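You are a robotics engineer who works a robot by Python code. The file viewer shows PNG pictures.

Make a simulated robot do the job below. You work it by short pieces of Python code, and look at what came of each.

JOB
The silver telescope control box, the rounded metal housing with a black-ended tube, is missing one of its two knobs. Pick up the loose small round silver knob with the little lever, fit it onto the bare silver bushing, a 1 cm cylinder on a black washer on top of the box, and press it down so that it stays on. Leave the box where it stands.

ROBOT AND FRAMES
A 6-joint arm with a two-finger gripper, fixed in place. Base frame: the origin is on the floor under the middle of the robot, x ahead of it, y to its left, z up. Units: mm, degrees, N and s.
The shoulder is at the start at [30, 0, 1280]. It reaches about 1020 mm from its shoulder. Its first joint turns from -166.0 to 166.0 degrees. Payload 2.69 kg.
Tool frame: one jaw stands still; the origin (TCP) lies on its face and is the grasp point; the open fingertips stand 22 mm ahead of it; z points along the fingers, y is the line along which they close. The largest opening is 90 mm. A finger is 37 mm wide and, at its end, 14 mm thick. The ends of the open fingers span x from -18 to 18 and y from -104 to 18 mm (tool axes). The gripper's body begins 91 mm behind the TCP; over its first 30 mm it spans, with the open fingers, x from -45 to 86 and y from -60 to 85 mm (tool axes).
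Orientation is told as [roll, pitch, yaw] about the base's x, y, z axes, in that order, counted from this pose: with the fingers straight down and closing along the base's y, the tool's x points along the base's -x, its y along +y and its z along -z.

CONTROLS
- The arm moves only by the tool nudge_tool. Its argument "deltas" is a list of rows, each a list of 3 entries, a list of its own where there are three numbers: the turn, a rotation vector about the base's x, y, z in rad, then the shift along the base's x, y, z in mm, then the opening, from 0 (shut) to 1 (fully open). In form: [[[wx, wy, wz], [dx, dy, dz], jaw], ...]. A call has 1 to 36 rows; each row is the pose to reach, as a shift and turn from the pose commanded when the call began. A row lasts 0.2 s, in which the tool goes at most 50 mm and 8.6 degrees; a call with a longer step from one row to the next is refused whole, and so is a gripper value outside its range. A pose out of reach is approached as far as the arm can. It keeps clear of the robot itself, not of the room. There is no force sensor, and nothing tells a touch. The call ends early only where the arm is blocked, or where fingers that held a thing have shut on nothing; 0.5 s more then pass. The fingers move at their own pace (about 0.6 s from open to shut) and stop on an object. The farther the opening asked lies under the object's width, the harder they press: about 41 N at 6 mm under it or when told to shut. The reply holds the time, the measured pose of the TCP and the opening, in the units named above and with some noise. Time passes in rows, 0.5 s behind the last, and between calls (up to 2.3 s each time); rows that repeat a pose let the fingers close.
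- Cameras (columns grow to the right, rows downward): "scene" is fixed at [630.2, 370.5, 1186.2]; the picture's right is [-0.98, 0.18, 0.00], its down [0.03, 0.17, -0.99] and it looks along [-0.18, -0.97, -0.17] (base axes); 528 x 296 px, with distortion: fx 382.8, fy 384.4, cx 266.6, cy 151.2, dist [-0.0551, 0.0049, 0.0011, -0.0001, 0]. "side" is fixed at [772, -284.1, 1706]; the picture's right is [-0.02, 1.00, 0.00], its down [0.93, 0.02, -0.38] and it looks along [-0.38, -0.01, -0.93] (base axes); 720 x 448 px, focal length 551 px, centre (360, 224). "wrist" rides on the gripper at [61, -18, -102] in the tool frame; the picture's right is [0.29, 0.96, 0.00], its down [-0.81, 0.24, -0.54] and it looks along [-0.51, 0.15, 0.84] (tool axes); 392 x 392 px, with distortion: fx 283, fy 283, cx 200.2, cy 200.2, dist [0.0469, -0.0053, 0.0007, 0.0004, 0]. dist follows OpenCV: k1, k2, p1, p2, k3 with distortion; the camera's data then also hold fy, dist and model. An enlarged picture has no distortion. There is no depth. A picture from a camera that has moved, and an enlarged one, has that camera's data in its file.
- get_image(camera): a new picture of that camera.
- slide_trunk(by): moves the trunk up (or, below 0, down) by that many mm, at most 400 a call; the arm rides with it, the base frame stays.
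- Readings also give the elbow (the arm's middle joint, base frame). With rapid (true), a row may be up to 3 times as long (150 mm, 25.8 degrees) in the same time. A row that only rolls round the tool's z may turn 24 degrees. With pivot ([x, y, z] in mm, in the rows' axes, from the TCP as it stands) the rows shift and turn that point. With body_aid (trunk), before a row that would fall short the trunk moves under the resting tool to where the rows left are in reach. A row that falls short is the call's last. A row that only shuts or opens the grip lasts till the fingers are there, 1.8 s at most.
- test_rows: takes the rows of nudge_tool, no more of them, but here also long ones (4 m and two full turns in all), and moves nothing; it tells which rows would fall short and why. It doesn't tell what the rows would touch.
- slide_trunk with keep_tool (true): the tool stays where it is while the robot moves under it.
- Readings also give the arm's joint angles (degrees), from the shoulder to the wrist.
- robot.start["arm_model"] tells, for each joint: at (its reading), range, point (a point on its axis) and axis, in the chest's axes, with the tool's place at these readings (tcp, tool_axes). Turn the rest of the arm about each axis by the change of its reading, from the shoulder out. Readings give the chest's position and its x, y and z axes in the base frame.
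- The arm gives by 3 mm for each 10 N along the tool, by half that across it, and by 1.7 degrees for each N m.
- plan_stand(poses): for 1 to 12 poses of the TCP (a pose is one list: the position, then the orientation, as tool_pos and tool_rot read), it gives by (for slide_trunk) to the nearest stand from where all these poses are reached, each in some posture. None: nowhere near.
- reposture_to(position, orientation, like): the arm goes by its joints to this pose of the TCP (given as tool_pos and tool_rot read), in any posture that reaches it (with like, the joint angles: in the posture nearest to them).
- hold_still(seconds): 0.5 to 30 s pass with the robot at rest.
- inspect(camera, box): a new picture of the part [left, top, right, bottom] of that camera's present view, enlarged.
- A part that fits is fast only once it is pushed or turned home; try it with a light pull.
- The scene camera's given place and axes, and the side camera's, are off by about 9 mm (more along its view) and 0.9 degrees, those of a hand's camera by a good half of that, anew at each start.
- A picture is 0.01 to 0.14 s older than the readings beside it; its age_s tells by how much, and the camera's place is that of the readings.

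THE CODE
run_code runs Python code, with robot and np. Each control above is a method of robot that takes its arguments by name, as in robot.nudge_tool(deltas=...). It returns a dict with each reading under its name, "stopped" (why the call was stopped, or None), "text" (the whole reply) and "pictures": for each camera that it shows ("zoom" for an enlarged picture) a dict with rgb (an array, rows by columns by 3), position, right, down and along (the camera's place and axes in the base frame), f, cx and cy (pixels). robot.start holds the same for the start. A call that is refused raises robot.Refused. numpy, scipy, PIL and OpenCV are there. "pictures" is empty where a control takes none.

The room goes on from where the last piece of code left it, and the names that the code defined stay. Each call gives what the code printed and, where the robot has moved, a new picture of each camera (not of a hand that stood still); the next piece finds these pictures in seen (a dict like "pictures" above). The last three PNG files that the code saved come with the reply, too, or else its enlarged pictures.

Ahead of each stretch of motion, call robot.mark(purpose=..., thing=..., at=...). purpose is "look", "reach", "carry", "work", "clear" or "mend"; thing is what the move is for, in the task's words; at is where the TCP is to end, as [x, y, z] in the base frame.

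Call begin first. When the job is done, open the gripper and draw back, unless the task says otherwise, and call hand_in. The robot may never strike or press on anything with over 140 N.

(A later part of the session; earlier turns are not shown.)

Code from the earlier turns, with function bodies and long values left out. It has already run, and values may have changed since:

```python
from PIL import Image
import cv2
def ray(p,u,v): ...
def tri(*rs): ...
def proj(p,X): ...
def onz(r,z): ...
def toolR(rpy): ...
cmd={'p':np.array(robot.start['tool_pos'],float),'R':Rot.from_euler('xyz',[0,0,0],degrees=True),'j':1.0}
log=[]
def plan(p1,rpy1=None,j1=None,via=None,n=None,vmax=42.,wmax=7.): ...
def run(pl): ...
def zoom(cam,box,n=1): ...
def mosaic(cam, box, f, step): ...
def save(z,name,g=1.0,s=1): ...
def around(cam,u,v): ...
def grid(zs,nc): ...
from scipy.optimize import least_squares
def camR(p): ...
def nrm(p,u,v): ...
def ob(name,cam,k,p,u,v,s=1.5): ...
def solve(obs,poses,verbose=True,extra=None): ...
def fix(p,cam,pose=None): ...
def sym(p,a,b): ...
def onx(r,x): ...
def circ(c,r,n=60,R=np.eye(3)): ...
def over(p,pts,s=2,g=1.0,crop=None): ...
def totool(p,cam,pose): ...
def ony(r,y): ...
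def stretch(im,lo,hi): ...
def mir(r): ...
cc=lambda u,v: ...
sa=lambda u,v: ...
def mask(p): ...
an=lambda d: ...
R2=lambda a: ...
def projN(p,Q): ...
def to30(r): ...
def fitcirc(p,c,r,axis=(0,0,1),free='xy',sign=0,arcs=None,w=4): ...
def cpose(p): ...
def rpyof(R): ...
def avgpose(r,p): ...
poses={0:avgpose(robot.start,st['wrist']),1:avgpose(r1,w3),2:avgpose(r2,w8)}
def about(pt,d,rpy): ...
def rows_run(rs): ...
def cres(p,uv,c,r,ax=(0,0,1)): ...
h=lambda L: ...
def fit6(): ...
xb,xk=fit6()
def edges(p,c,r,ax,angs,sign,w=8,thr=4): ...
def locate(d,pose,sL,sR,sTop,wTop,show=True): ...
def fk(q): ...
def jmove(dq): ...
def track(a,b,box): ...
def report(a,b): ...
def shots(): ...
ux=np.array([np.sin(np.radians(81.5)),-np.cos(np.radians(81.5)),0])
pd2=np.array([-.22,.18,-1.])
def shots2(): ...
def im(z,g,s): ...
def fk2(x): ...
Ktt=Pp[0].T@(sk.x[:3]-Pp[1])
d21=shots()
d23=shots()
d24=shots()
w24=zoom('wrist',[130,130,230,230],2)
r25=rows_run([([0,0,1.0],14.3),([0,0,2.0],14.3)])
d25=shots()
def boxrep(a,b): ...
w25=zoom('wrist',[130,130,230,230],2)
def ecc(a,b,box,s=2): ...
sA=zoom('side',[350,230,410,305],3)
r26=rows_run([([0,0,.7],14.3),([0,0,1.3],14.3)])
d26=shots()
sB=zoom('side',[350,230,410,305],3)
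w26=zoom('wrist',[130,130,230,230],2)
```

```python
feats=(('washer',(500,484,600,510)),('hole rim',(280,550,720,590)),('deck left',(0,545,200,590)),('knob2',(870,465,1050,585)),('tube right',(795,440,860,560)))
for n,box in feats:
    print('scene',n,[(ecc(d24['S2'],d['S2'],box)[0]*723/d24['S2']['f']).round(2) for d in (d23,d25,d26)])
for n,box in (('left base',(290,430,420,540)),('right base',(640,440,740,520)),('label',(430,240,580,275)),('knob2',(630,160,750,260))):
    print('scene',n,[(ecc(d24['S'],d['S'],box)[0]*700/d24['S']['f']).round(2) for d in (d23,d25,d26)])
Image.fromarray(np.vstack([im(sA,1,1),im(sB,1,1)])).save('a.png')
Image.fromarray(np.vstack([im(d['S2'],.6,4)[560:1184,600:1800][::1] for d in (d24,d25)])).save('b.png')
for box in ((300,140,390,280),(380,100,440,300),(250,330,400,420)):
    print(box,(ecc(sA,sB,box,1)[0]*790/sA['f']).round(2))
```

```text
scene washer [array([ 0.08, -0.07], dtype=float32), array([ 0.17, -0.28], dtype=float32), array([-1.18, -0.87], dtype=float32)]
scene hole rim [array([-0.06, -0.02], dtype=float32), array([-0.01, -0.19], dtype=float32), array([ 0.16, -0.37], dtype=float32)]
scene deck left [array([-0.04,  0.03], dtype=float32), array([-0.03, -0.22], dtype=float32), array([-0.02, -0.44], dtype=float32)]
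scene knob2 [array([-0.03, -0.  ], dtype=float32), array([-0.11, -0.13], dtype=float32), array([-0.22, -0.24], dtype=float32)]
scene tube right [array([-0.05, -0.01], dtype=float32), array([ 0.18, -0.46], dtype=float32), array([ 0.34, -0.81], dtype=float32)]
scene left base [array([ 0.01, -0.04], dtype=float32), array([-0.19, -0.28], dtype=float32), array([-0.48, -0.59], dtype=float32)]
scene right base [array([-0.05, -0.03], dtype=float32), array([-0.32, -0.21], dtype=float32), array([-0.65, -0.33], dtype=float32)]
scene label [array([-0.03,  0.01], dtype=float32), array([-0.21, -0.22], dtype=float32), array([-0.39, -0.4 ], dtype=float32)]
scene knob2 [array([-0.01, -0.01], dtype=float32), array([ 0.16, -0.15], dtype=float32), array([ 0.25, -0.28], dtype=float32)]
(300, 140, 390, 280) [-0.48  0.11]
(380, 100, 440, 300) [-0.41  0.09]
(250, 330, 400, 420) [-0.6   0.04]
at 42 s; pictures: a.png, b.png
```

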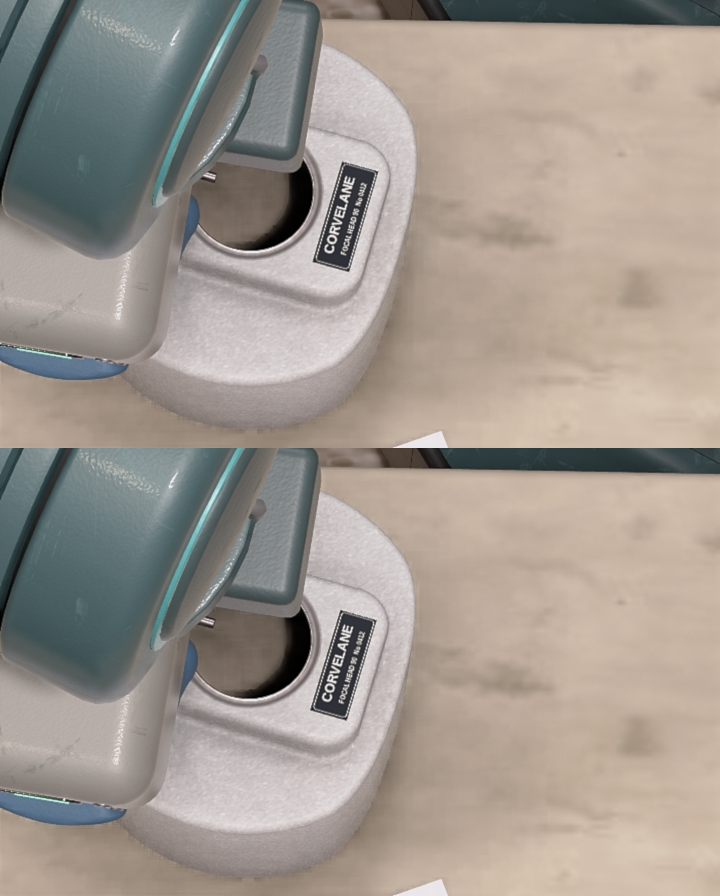

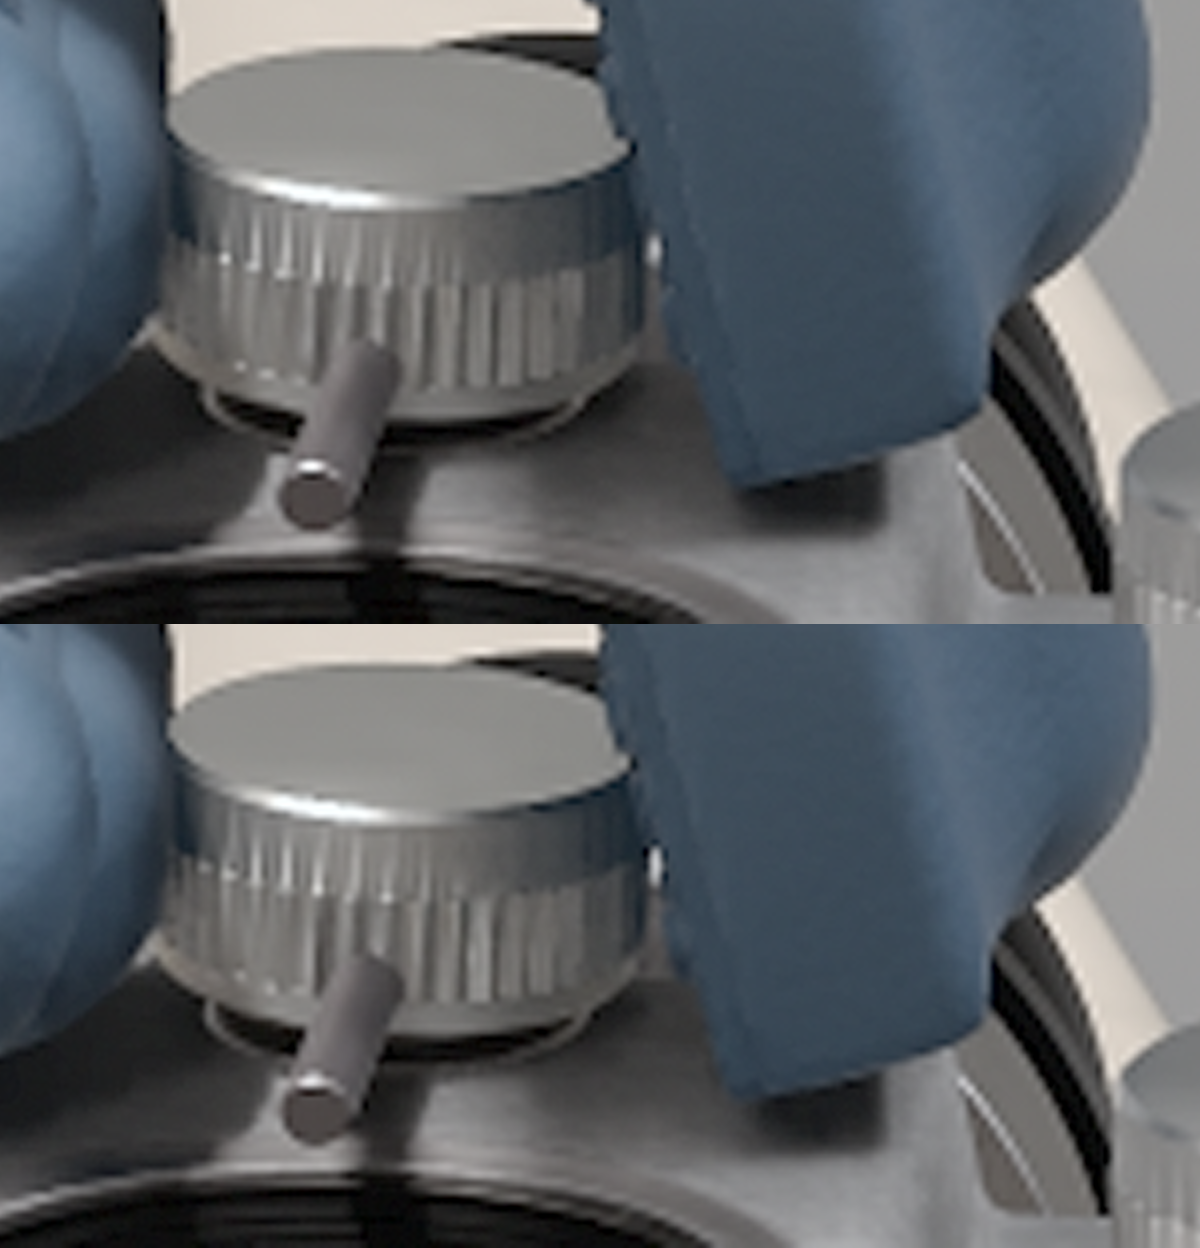

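```python
robot.mark(purpose='mend',thing='lift the freed knob clear of the bushing',at=[float(v) for v in cmd['p']+[0,0,21]])
r27=robot.slide_trunk(by=21);print(r27['text']);cmd['p']=cmd['p']+[0,0,21]
d27=shots2();poses[27]=avgpose(r27,d27['WB']);print(poses[27][1])
Image.fromarray(np.vstack([im(d27['K'],.8,2),im(d27['S2'],.8,2)])).save('a.png');save(d27['WB'],'b.png',.7,2);save(d27['WK'],'c.png',.7,2)
print('box',ecc(d26['S2'],d27['S2'],(870,465,1050,585))[0]*723/d24['S2']['f'])
```

```text
t: 42.5
tool_pos: [522.5, -314.3, 996.9]
tool_rot: [14.1, 0.0, 81.5]
opening: 15.1
joint angles: [30.5, 56.7, 0.0, 83.0, -6.5, 53.3, -107.5]
elbow: [342.0, -184.4, 1494.3]
trunk travel left (down, up): [-370.0, 170.0]
chest position: [4.9, -1.9, 1301.2]
chest axes: [[1.0, 0.0, -0.0036], [0.0, 1.0, 0.0019], [0.0036, -0.0019, 1.0]]
[ 522.48053623 -314.53704556  996.62517333]
box [-0.1334722  -0.00737114]
at 43 s; pictures: scene, wrist, side, a.png, b.png, c.png
```

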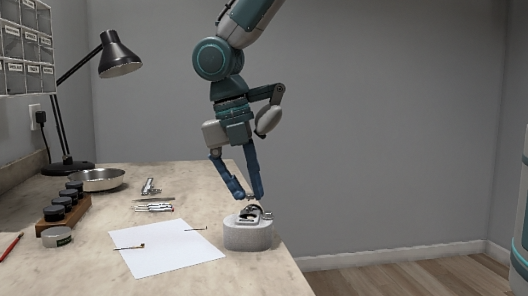

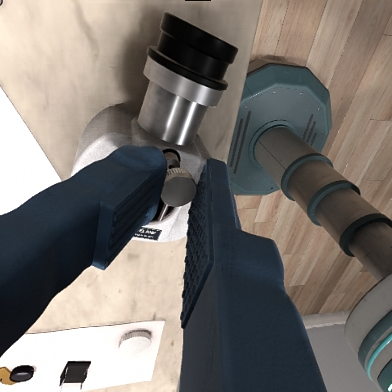

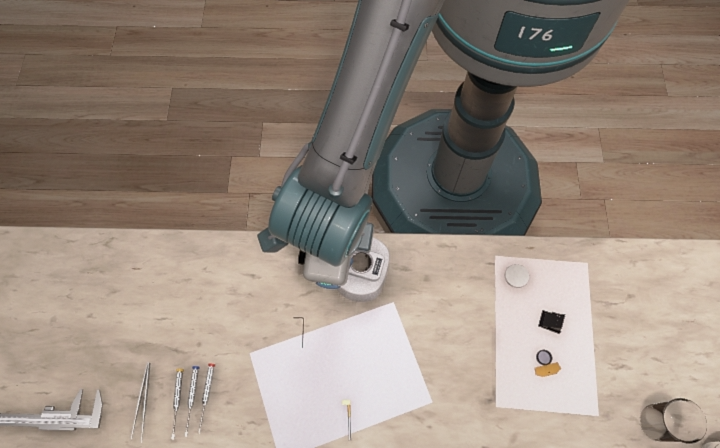

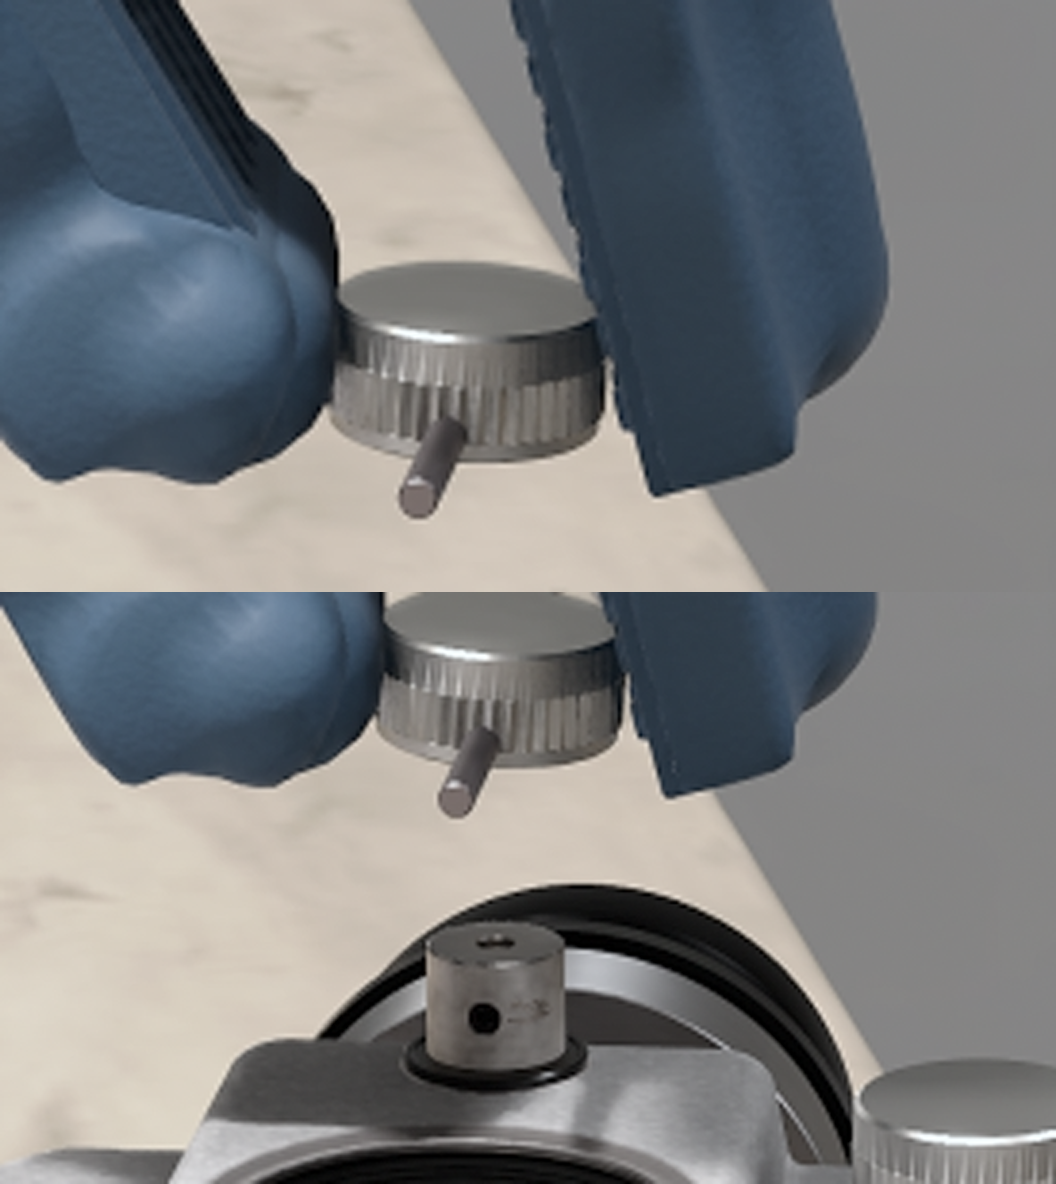

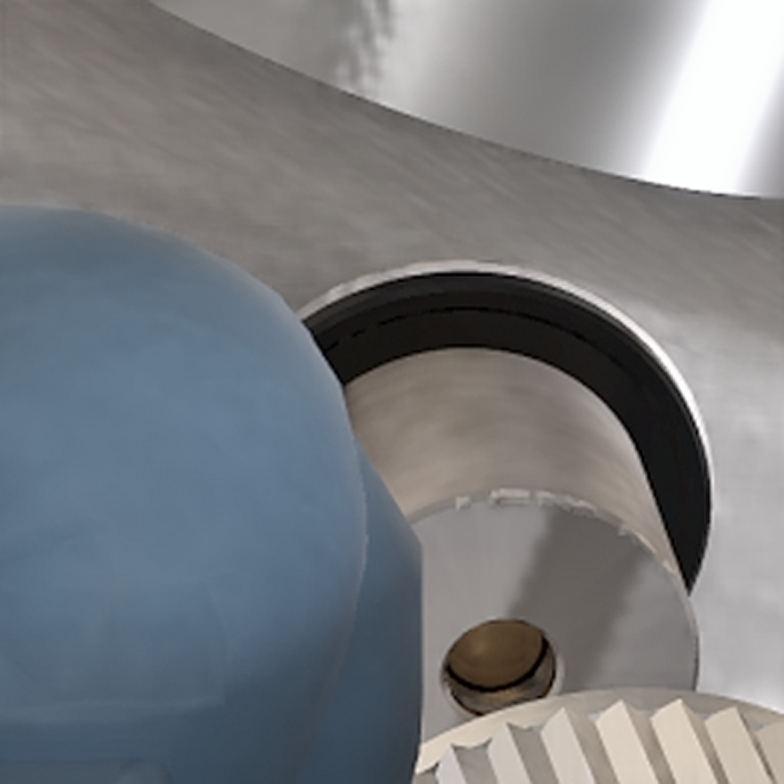

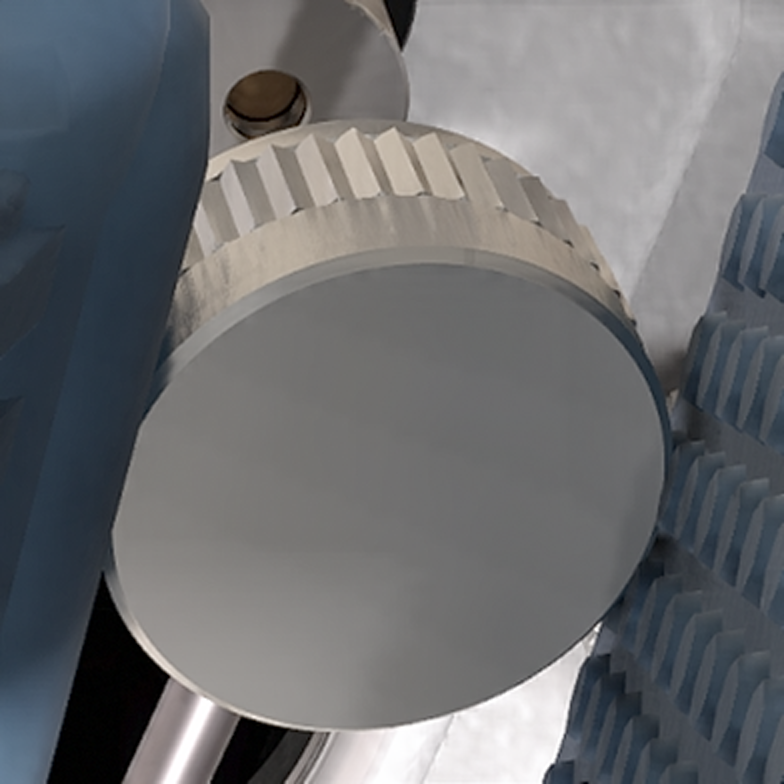

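```python
Pp=poses[27]
WB=fix(d27['WB'],'wrist',Pp);WK=fix(d27['WK'],'wrist',Pp);SK=fix(d27['K'],'scene');SB=fix(d27['S2'],'scene')
b0=tri(ray(WB,503/2,672/2),ray(SB,495.5/2,(942-592)/2));print(b0)
eb=edges(WB,b0[0]-[0,0,8.12],4.75,[0,0,1],range(-130,-15,6),-1,6)
sb=least_squares(lambda c:np.r_[cres(WB,eb,c-[0,0,8.12],4.75),(proj(WB,c)-[251.5,336])*.05,2*(proj(SB,c)-[247.75,175])*.14],b0[0],diff_step=1e-6);print(sb.x,sb.fun.round(2))
kt_w=h([(440,264),(370,270),(300,291),(230,333),(170,391),(113,540),(125,608),(165,665),(230,709),(350,730),(440,719),(530,677),(595,617),(650,525),(664,455),(648,375),(600,310),(530,275)])
kb_w=h([(208,160),(280,130),(355,119),(430,125),(500,153)])
kt_s=h([(360,278),(405,265),(465,261),(525,266),(570,280),(565,327),(515,336),(465,337),(405,330),(365,319)])
kb_s=h([(342,430),(372,447),(405,456),(485,462),(525,461),(565,452),(590,439)])
def fk2(x):
    c=x[:3];ax=np.array([x[3],x[4],1.]);ax/=np.linalg.norm(ax);cb=c-xk[7]*ax
    return np.r_[cres(WK,kt_w,c,xk[5],ax),cres(WK,kb_w,cb,xk[6],ax),.6*cres(SK,kt_s,c,xk[5],ax),.6*cres(SK,kb_s,cb,xk[6],ax),.6*cres(SK,h([(330,405),(606,408)]),cb+1*ax,8.5,ax)]
sk=least_squares(fk2,np.r_[Pp[1]+Pp[0]@Ktt,0.01,0.01]);print(sk.x,sk.fun.round(2))
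ax=np.array([sk.x[3],sk.x[4],1.]);ax/=np.linalg.norm(ax)
B=sb.x;Bb=B-[0,0,8.12];kb=sk.x[:3]-xk[7]*ax
print('offset',kb-B,'tilt',np.degrees(ax[:2]))
Kbt=Pp[0].T@(kb-Pp[1]);Ktt=Pp[0].T@(sk.x[:3]-Pp[1]);Kax=Pp[0].T@ax;print(Kbt,Ktt)
```

```text
(array([ 527.59996107, -315.78401773,  959.84995997]), [array([-0.1,  0. ,  0. ]), array([ 0.1, -0. , -0. ])])
[ 527.57716968 -315.6414921   959.9043112 ] [-0.03 -0.03 -0.03 -0.03 -0.02 -0.02 -0.02 -0.01 -0.   -0.   -0.    0.01  0.01  0.03  0.12  0.18 -0.11  0.03]
[ 527.35600831 -315.39525324  982.98092176   -0.05659437    0.00789909] [-0.04 -0.03 -0.02 -0.06 -0.05  0.12  0.23  0.2   0.16  0.03  0.07 -0.   -0.15 -0.16 -0.06  0.07  0.2   0.11  0.1   0.1   0.06  0.06 -0.   -0.23
 -0.05  0.06  0.12  0.07 -0.02  0.02  0.03  0.01 -0.03 -0.24 -0.05  0.02  0.03  0.1   0.08  0.11 -0.29  0.42]
offset [ 0.22136986  0.18447312 15.25726024] tilt [-3.23733755  0.45184731]
[  0.11601389 -10.45967732  19.50372804] [ 0.12117951 -8.12233234 12.02852369]
at 43 s; pictures: none, as the robot has not moved
```

```python
robot.mark(purpose='mend',thing='knob onto the bare silver bushing again',at=[float(v) for v in cmd['p']+[0,0,-22.3]])
r28=robot.slide_trunk(by=-22.3);print(r28['text'],r28['stopped']);cmd['p']=cmd['p']+[0,0,-22.3]
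d28=shots();poses[28]=avgpose(r28,d28['W']);print(poses[28][1])
report(d26,d28);boxrep(d26,d28)
w28=zoom('wrist',[130,130,230,230],2)
Image.fromarray(np.vstack([im(d24['S2'],.7,2)[200:],im(d28['S2'],.7,2)[200:]])).save('b.png');save(w28,'c.png',.7,2);save(d28['S'],'a.png',.8,2)
```

```text
t: 43.5
tool_pos: [523.1, -315.2, 975.5]
tool_rot: [14.0, 0.0, 81.5]
opening: 15.1
joint angles: [30.5, 56.6, 0.0, 82.9, -6.4, 53.5, -107.5]
elbow: [340.7, -182.1, 1472.0]
trunk travel left (down, up): [-347.0, 193.0]
chest position: [3.9, -3.3, 1278.1]
chest axes: [[1.0, 0.0, -0.0034], [0.0, 1.0, 0.0018], [0.0034, -0.0018, 1.0]] None
[ 522.78923342 -314.65170805  975.49673327]
knob [-0.32  0.07] 0.98
fixed [-0.39  0.07] 0.99
moving [-0.32  0.04] 1.0
box [-0.21  0.  ] 1.0
knob in wrist (array([0.5, 0. ]), 0.9849187135696411)
left base [-0.11  0.  ] 0.99
right base [0. 0.] 1.0
knob2 [-0.22  0.  ] 0.95
label [-0.11  0.  ] 0.98
at 44 s; pictures: scene, wrist, side, b.png, c.png, a.png
```

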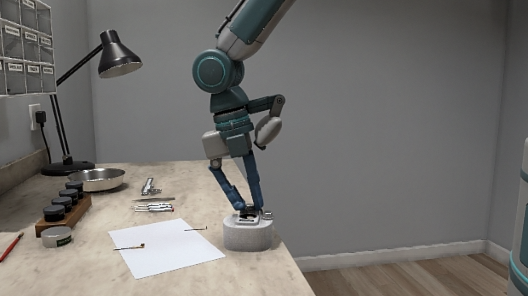

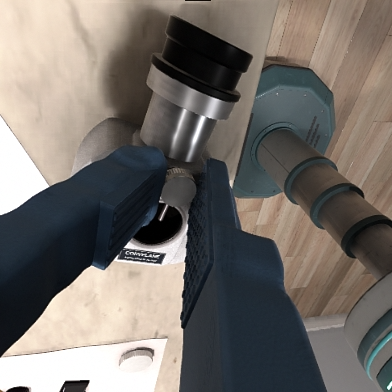

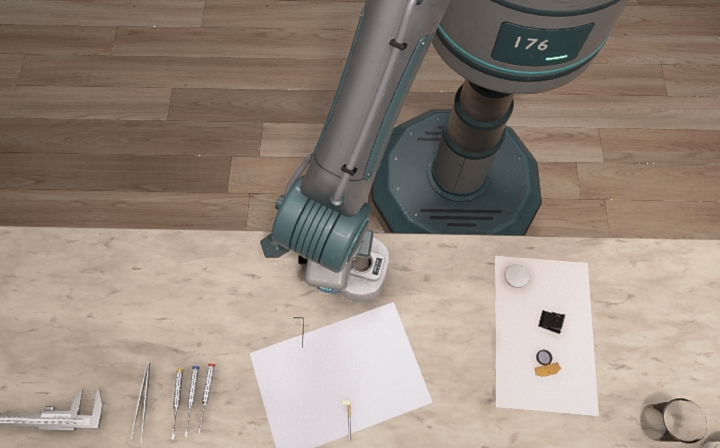

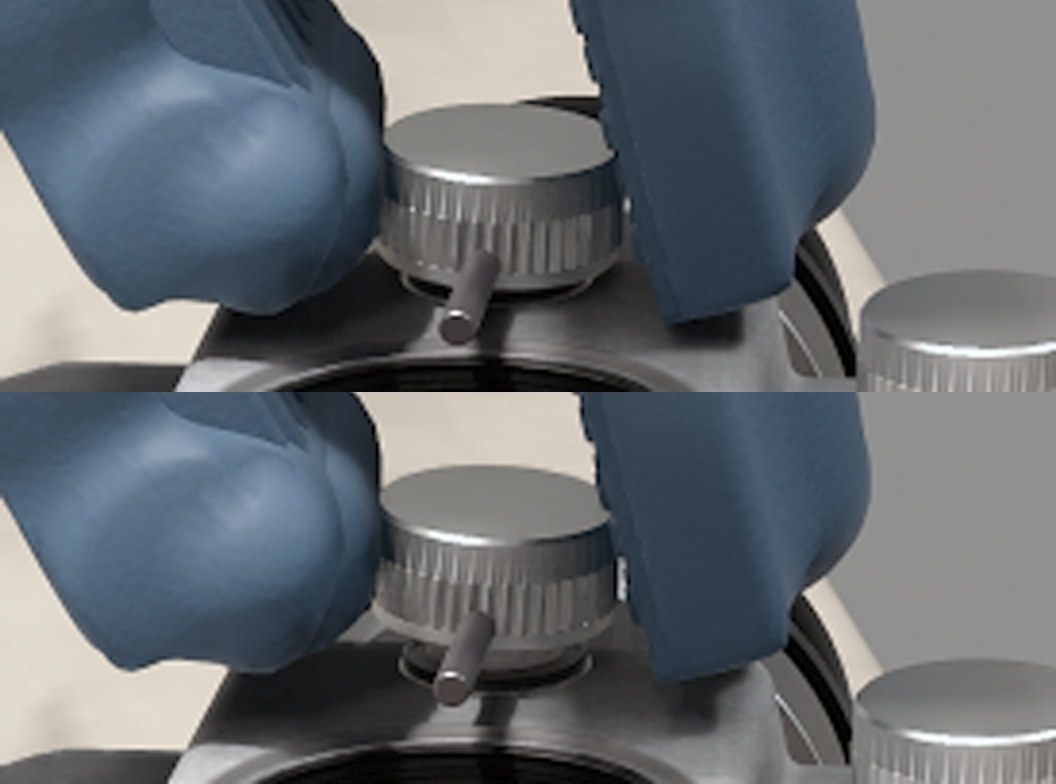

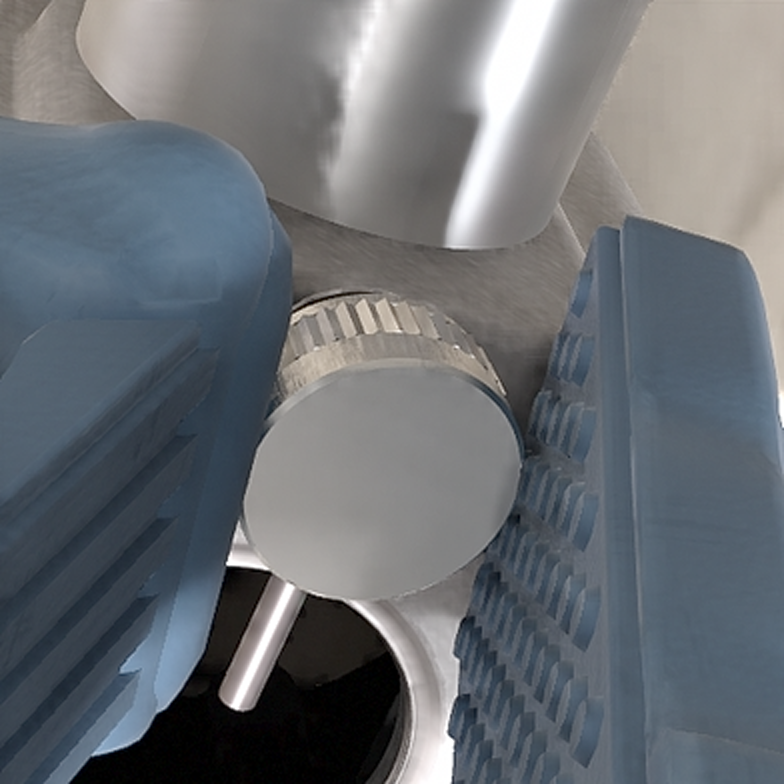

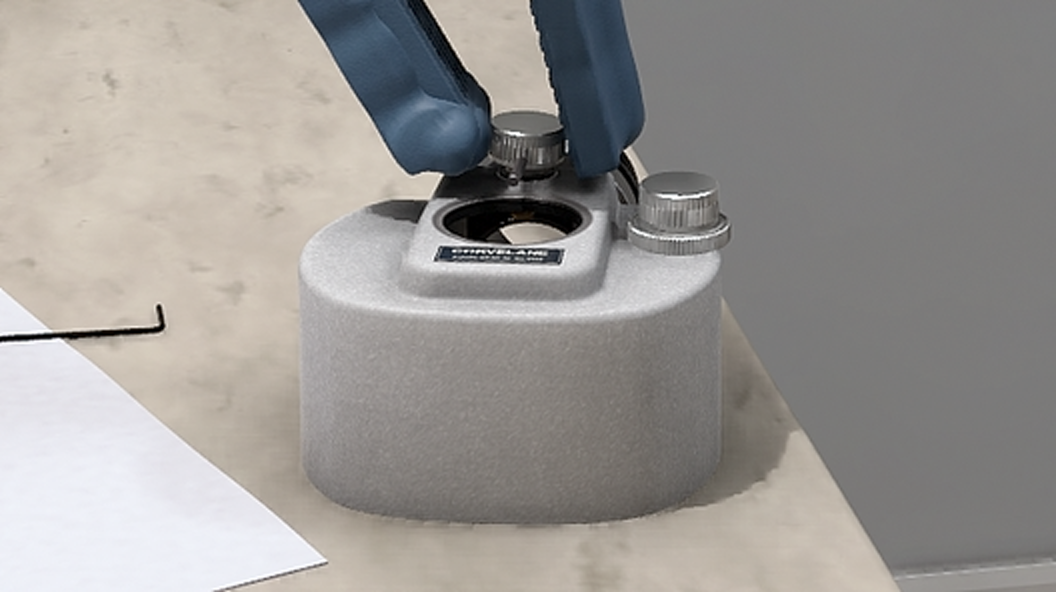

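```python
d28b=shots();report(d28,d28b)
r=robot.get_image(camera='scene');print({k:v for k,v in r.items() if k!='pictures'})
for L in log[-14:]: print(L['t'],L['chest position'],L['chest axes'][2],L['joint angles'])
```

```text
knob [0. 0.] 1.0
fixed [0. 0.] 1.0
moving [0. 0.] 1.0
box [0. 0.] 1.0
knob in wrist (array([0., 0.]), 0.9998862743377686)
{'stopped': None, 'text': 'taken', 'taken': ''}
22.8 [4.9, -2.3, 1278.6] [0.0035, -0.0018, 1.0] [30.1, 56.8, 0.0, 80.6, -6.0, 56.0, -107.4]
24.2 [3.1, -2.6, 1280.0] [0.0021, -0.0012, 1.0] [29.9, 57.6, 0.0, 80.0, -6.2, 55.7, -107.1]
26.1 [4.4, -1.9, 1279.2] [0.0035, -0.0018, 1.0] [30.3, 56.5, 0.0, 83.6, -6.5, 53.2, -107.1]
28.3 [4.5, -2.0, 1279.2] [0.0035, -0.0019, 1.0] [30.4, 56.4, 0.0, 83.0, -6.3, 53.7, -107.4]
29.7 [4.4, -1.9, 1279.2] [0.0034, -0.0018, 1.0] [30.3, 54.7, 0.0, 83.2, -6.1, 55.3, -107.6]
30.9 [4.8, -2.1, 1279.2] [0.0037, -0.0019, 1.0] [29.9, 57.4, 0.0, 80.0, -7.3, 58.5, -106.6]
32.0 [4.5, -1.9, 1279.2] [0.0035, -0.0018, 1.0] [29.8, 57.6, 0.0, 80.0, -7.3, 58.3, -106.6]
33.1 [4.5, -2.0, 1279.2] [0.0035, -0.0019, 1.0] [29.8, 58.1, 0.0, 80.3, -7.3, 57.4, -106.4]
35.0 [4.4, -1.9, 1279.2] [0.0034, -0.0018, 1.0] [30.0, 56.7, 0.0, 80.6, -6.2, 55.8, -107.3]
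36.9 [1.2, 0.1, 1279.1] [0.0011, -0.0006, 1.0] [29.8, 57.6, 0.0, 80.0, -6.6, 55.1, -106.8]
39.1 [3.7, -2.7, 1280.0] [0.0035, -0.0018, 1.0] [30.5, 56.5, 0.0, 83.4, -6.5, 53.1, -107.4]
40.1 [3.5, -2.7, 1280.0] [0.0034, -0.0019, 1.0] [30.4, 56.8, 0.0, 83.0, -6.5, 53.2, -107.4]
40.9 [3.7, -2.6, 1280.0] [0.0035, -0.0018, 1.0] [30.6, 56.8, 0.0, 83.0, -6.4, 53.3, -107.6]
41.6 [3.5, -2.6, 1280.0] [0.0034, -0.0018, 1.0] [30.5, 56.7, 0.0, 83.0, -6.4, 53.4, -107.5]
at 44 s; pictures: 546_zoom.png, 547_zoom.png, 548_zoom.png
```

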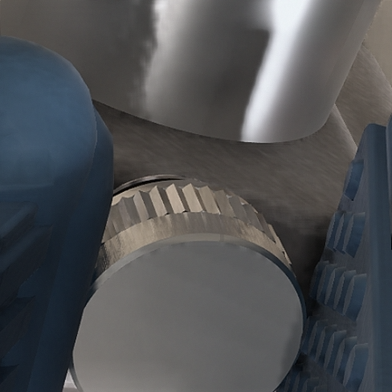

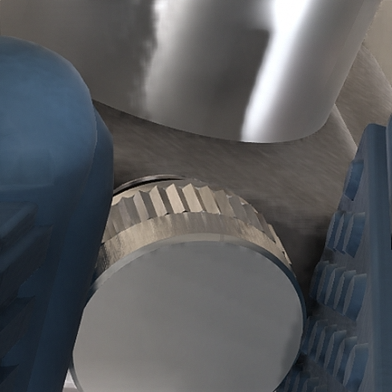

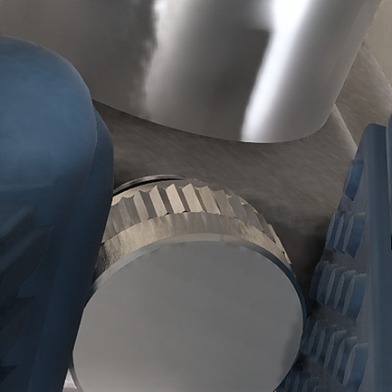

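```python
robot.mark(purpose='work',thing='press the knob down on the bushing',at=[float(v) for v in cmd['p']+[0,0,-5.5]])
r29=robot.slide_trunk(by=-5.5);print(r29['text'],r29['stopped']);cmd['p']=cmd['p']+[0,0,-5.5]
d29=shots();poses[29]=avgpose(r29,d29['W']);print(poses[29][1])
report(d28,d29);boxrep(d28,d29)
w29=zoom('wrist',[130,130,230,230],2)
Image.fromarray(np.vstack([im(d24['S2'],.7,2)[200:],im(d29['S2'],.7,2)[200:]])).save('b.png');save(w29,'c.png',.7,2);save(d29['S'],'a.png',.8,2)
```

```text
t: 44.2
tool_pos: [522.9, -314.5, 973.8]
tool_rot: [13.9, 0.0, 81.5]
opening: 15.1
joint angles: [30.5, 56.4, 0.0, 82.9, -6.5, 53.6, -107.5]
elbow: [340.3, -184.2, 1468.1]
trunk travel left (down, up): [-342.0, 198.0]
chest position: [3.2, -1.3, 1273.4]
chest axes: [[1.0, 0.0, -0.0026], [0.0, 1.0, 0.0014], [0.0026, -0.0014, 1.0]] None
[ 522.34577542 -314.59361754  973.87730149]
knob [0.21 2.25] 0.65
fixed [0.84 1.76] 0.96
moving [0.14 2.32] 0.95
box [0. 0.] 1.0
knob in wrist (array([1.5, 2. ]), 0.9642501473426819)
left base [0. 0.] 0.99
right base [0. 0.] 1.0
knob2 [0. 0.] 1.0
label [0. 0.] 1.0
at 44 s; pictures: scene, wrist, side, b.png, c.png, a.png
```

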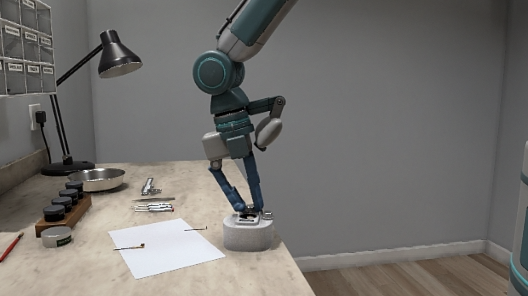

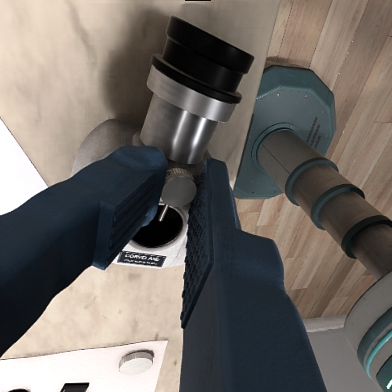

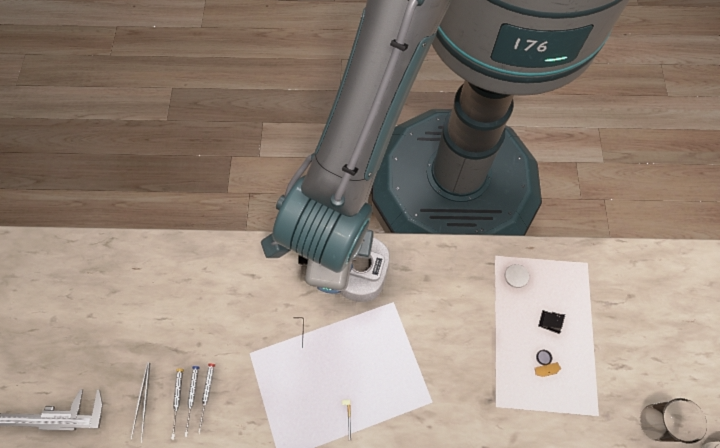

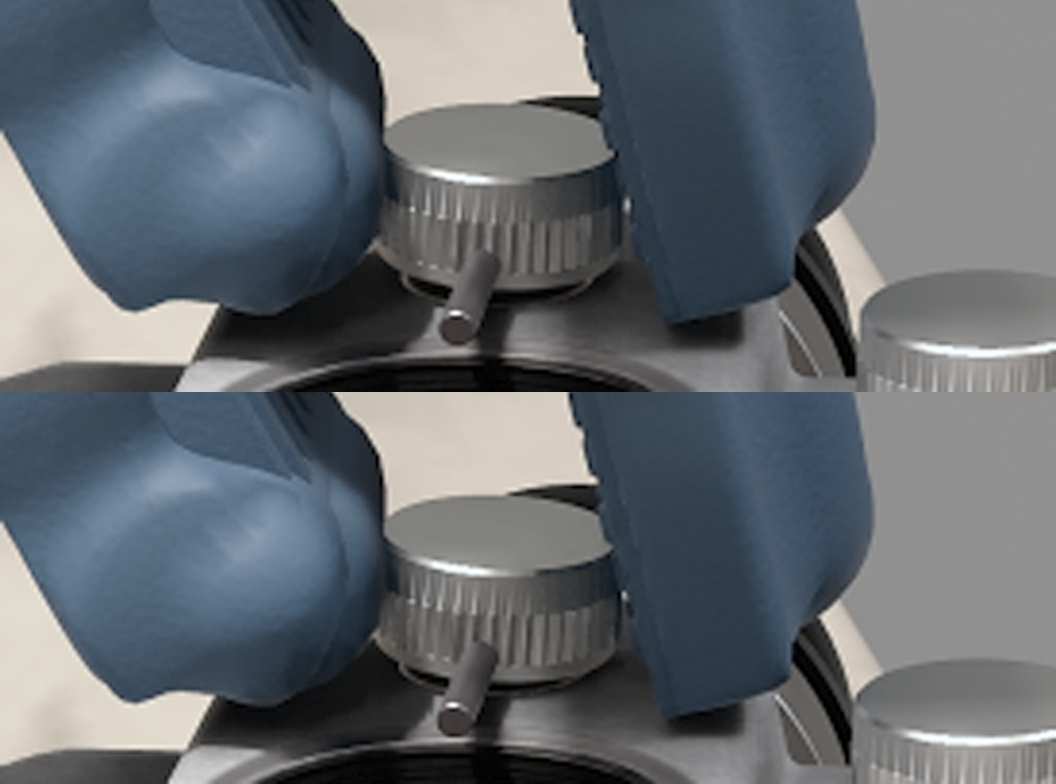

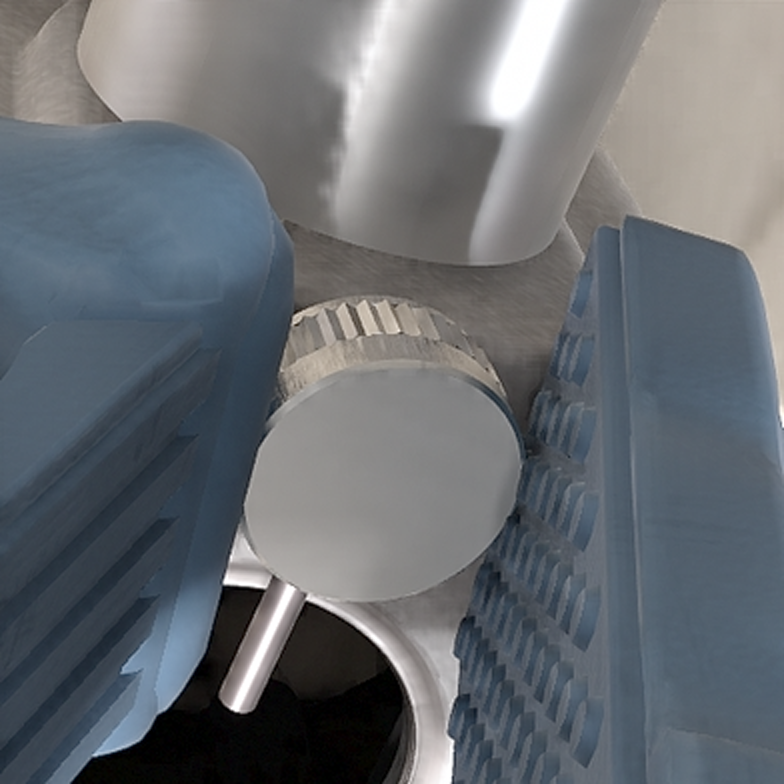

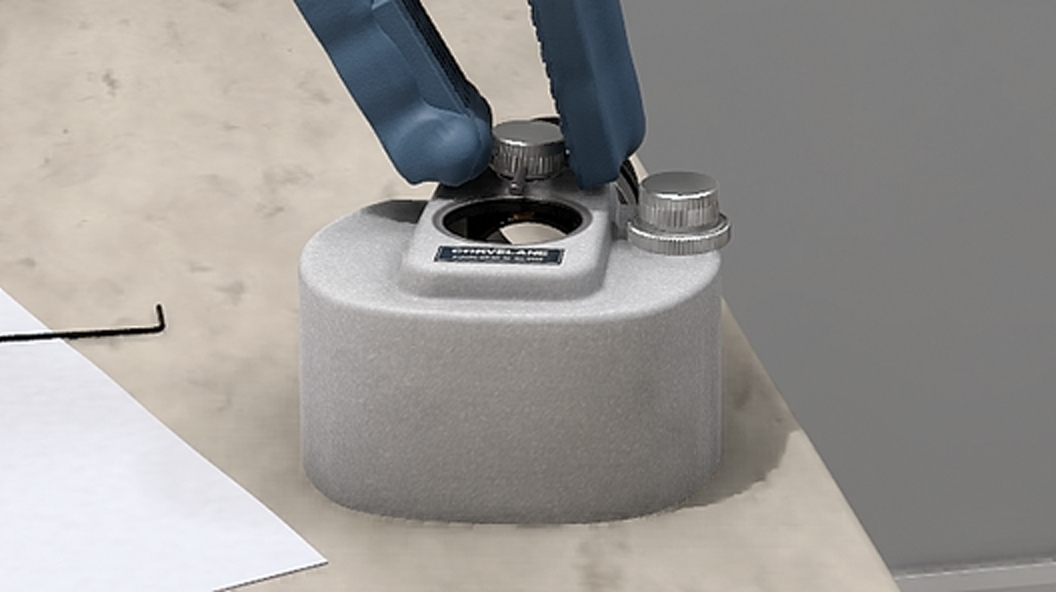

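```python
robot.mark(purpose='work',thing='press the knob down on the bushing',at=[float(v) for v in cmd['p']+7*pd2])
r30=rows_run([(2*pd2,14.3),(5*pd2,14.3),(7*pd2,14.3)])
d30=shots();poses[30]=avgpose(r30,d30['W']);print(poses[30][1])
report(d29,d30);boxrep(d29,d30)
w30=zoom('wrist',[130,130,230,230],2)
Image.fromarray(np.vstack([im(d29['S2'],.7,2)[200:],im(d30['S2'],.7,2)[200:]])).save('b.png');save(w30,'c.png',.7,2);save(d30['S'],'a.png',.8,2)
```

```text
t: 44.9
tool_pos: [522.5, -315.1, 973.0]
tool_rot: [14.0, 0.0, 81.5]
opening: 15.1
joint angles: [30.5, 56.8, 0.0, 82.4, -6.4, 53.9, -107.6]
elbow: [340.6, -182.2, 1463.3]
joints allow a turn about the tool's z of: [280.0, -60.0]
trunk travel left (down, up): [-342.0, 198.0]
chest position: [1.8, -1.0, 1273.9]
chest axes: [[1.0, -0.0001, -0.0012], [0.0001, 1.0, 0.0009], [0.0012, -0.0009, 1.0]]
stopped None cmd [ 521.45 -314.09  961.5 ]
[ 522.3382553  -315.02685714  973.32651285]
knob [-0.04 -0.15] 0.94
fixed [0.21 0.52] 1.0
moving [0.   0.75] 1.0
box [0. 0.] 1.0
knob in wrist (array([1. , 6.5]), 0.9338564872741699)
left base [0. 0.] 1.0
right base [0. 0.] 1.0
knob2 [0. 0.] 1.0
label [0. 0.] 1.0
at 45 s; pictures: scene, wrist, side, b.png, c.png, a.png
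```

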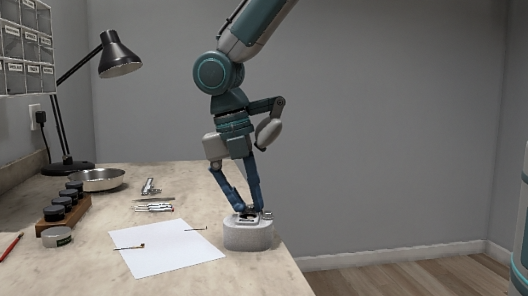

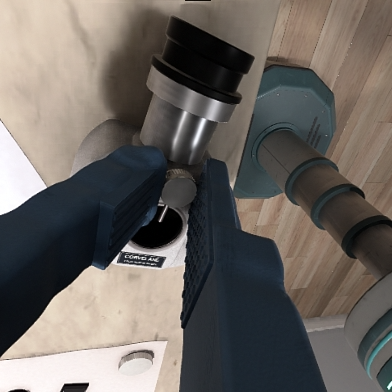

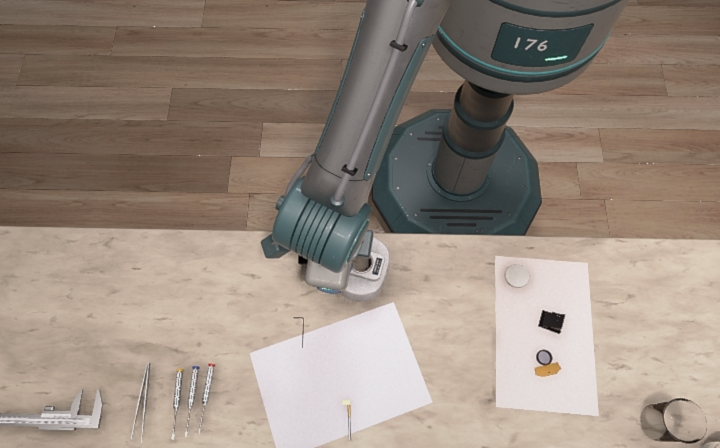

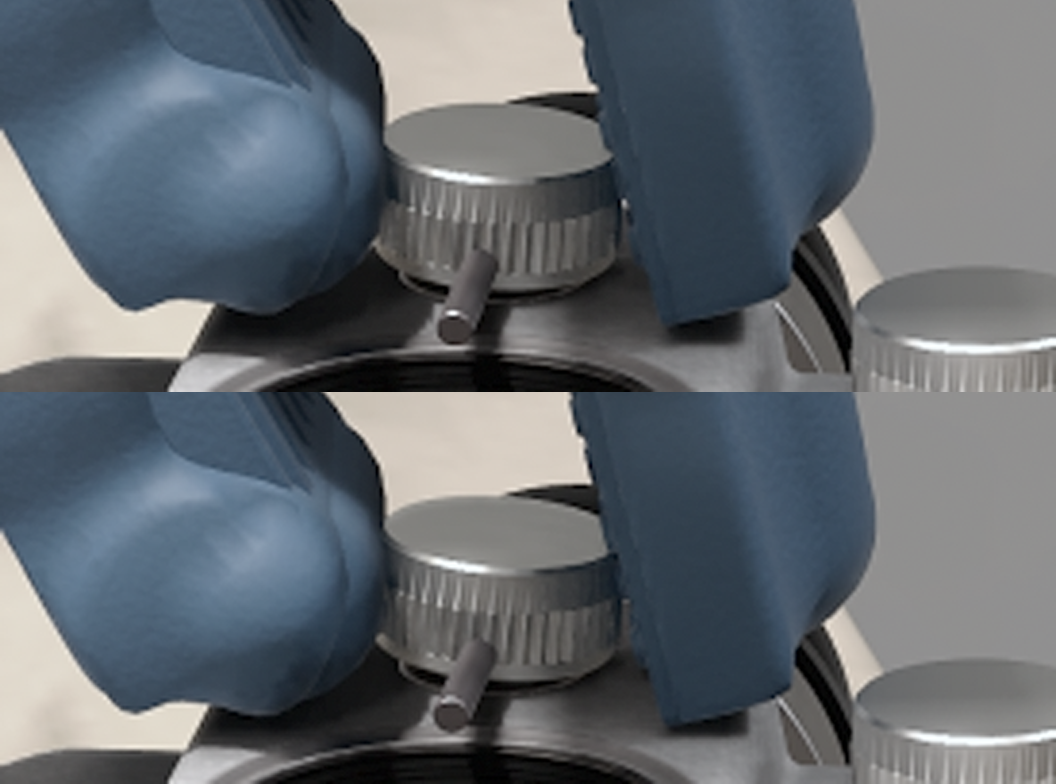

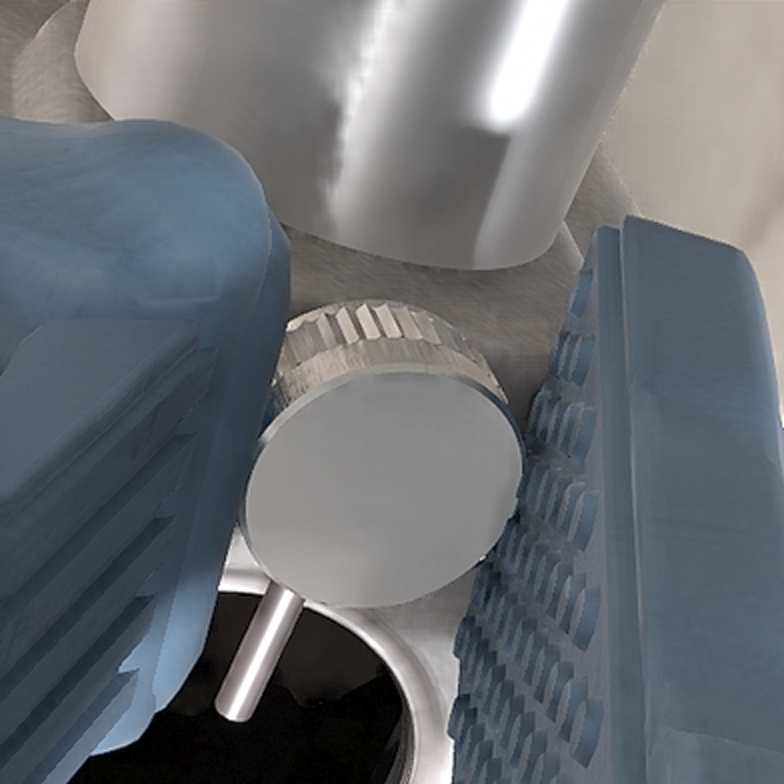

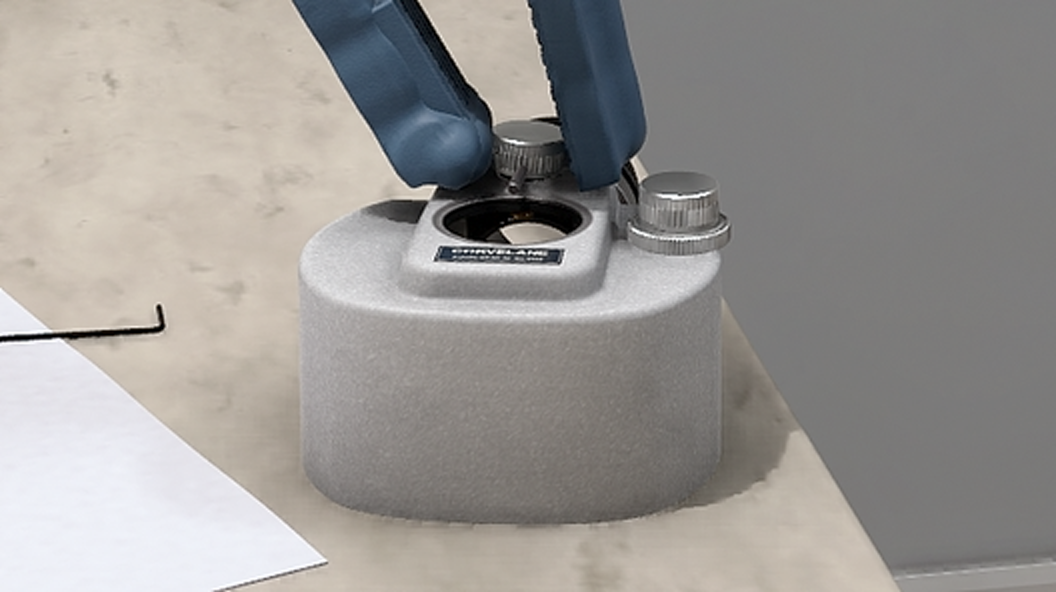

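```python
p0=cmd['p'].copy();pu=p0-7*pd2;ph=np.array([534.5,-317.0,984.8])
way=[(p0-3.5*pd2,14.3),(pu+[0,0,1],14.3),(pu+[0,0,3],14.3),(pu+[0,0,3],18.3),(pu+[0.2,0,6],18.3),(pu+[0.8,-.1,11.5],18.3),(pu+[2,-.2,16.5],18.3),(ph-5*ux+[0,0,1.8],18.3),(ph-1.3*ux+[0,0,.8],18.3),(ph,18.3)]
robot.mark(purpose='work',thing='press the knob down on the bushing',at=[float(v) for v in ph])
r31=rows_run([(p-p0,j) for p,j in way])
d31=shots();poses[31]=avgpose(r31,d31['W']);print(poses[31][1],poses[31][1]+poses[31][0]@[0,0,22])
w31=zoom('wrist',[140,120,240,220],3);boxrep(d30,d31)
Image.fromarray(np.vstack([im(d31['S2'],.7,2),im(d21['S2'],.7,2)])).save('b.png');save(w31,'c.png',.7,2)
```

```text
t: 47.4
tool_pos: [533.9, -316.3, 985.1]
tool_rot: [14.4, -0.1, 81.6]
opening: 18.6
joint angles: [30.1, 56.4, 0.0, 80.5, -6.1, 56.4, -107.6]
elbow: [340.7, -178.5, 1466.2]
joints allow a turn about the tool's z of: [280.0, -60.0]
trunk travel left (down, up): [-342.0, 198.0]
chest position: [4.5, -1.7, 1273.5]
chest axes: [[1.0, 0.0, -0.0035], [0.0, 1.0, 0.0017], [0.0035, -0.0017, 1.0]]
stopped None cmd [ 534.5 -317.   984.8]
[ 533.7304766  -315.43389947  985.51865106] [ 528.35477061 -314.58760049  964.20232954]
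left base [-0.22  0.  ] 0.98
right base [-0.33  0.  ] 0.99
knob2 [-0.45 -0.11] 0.9
label [-0.33  0.  ] 0.98
at 47 s; pictures: scene, wrist, side, b.png, c.png
```

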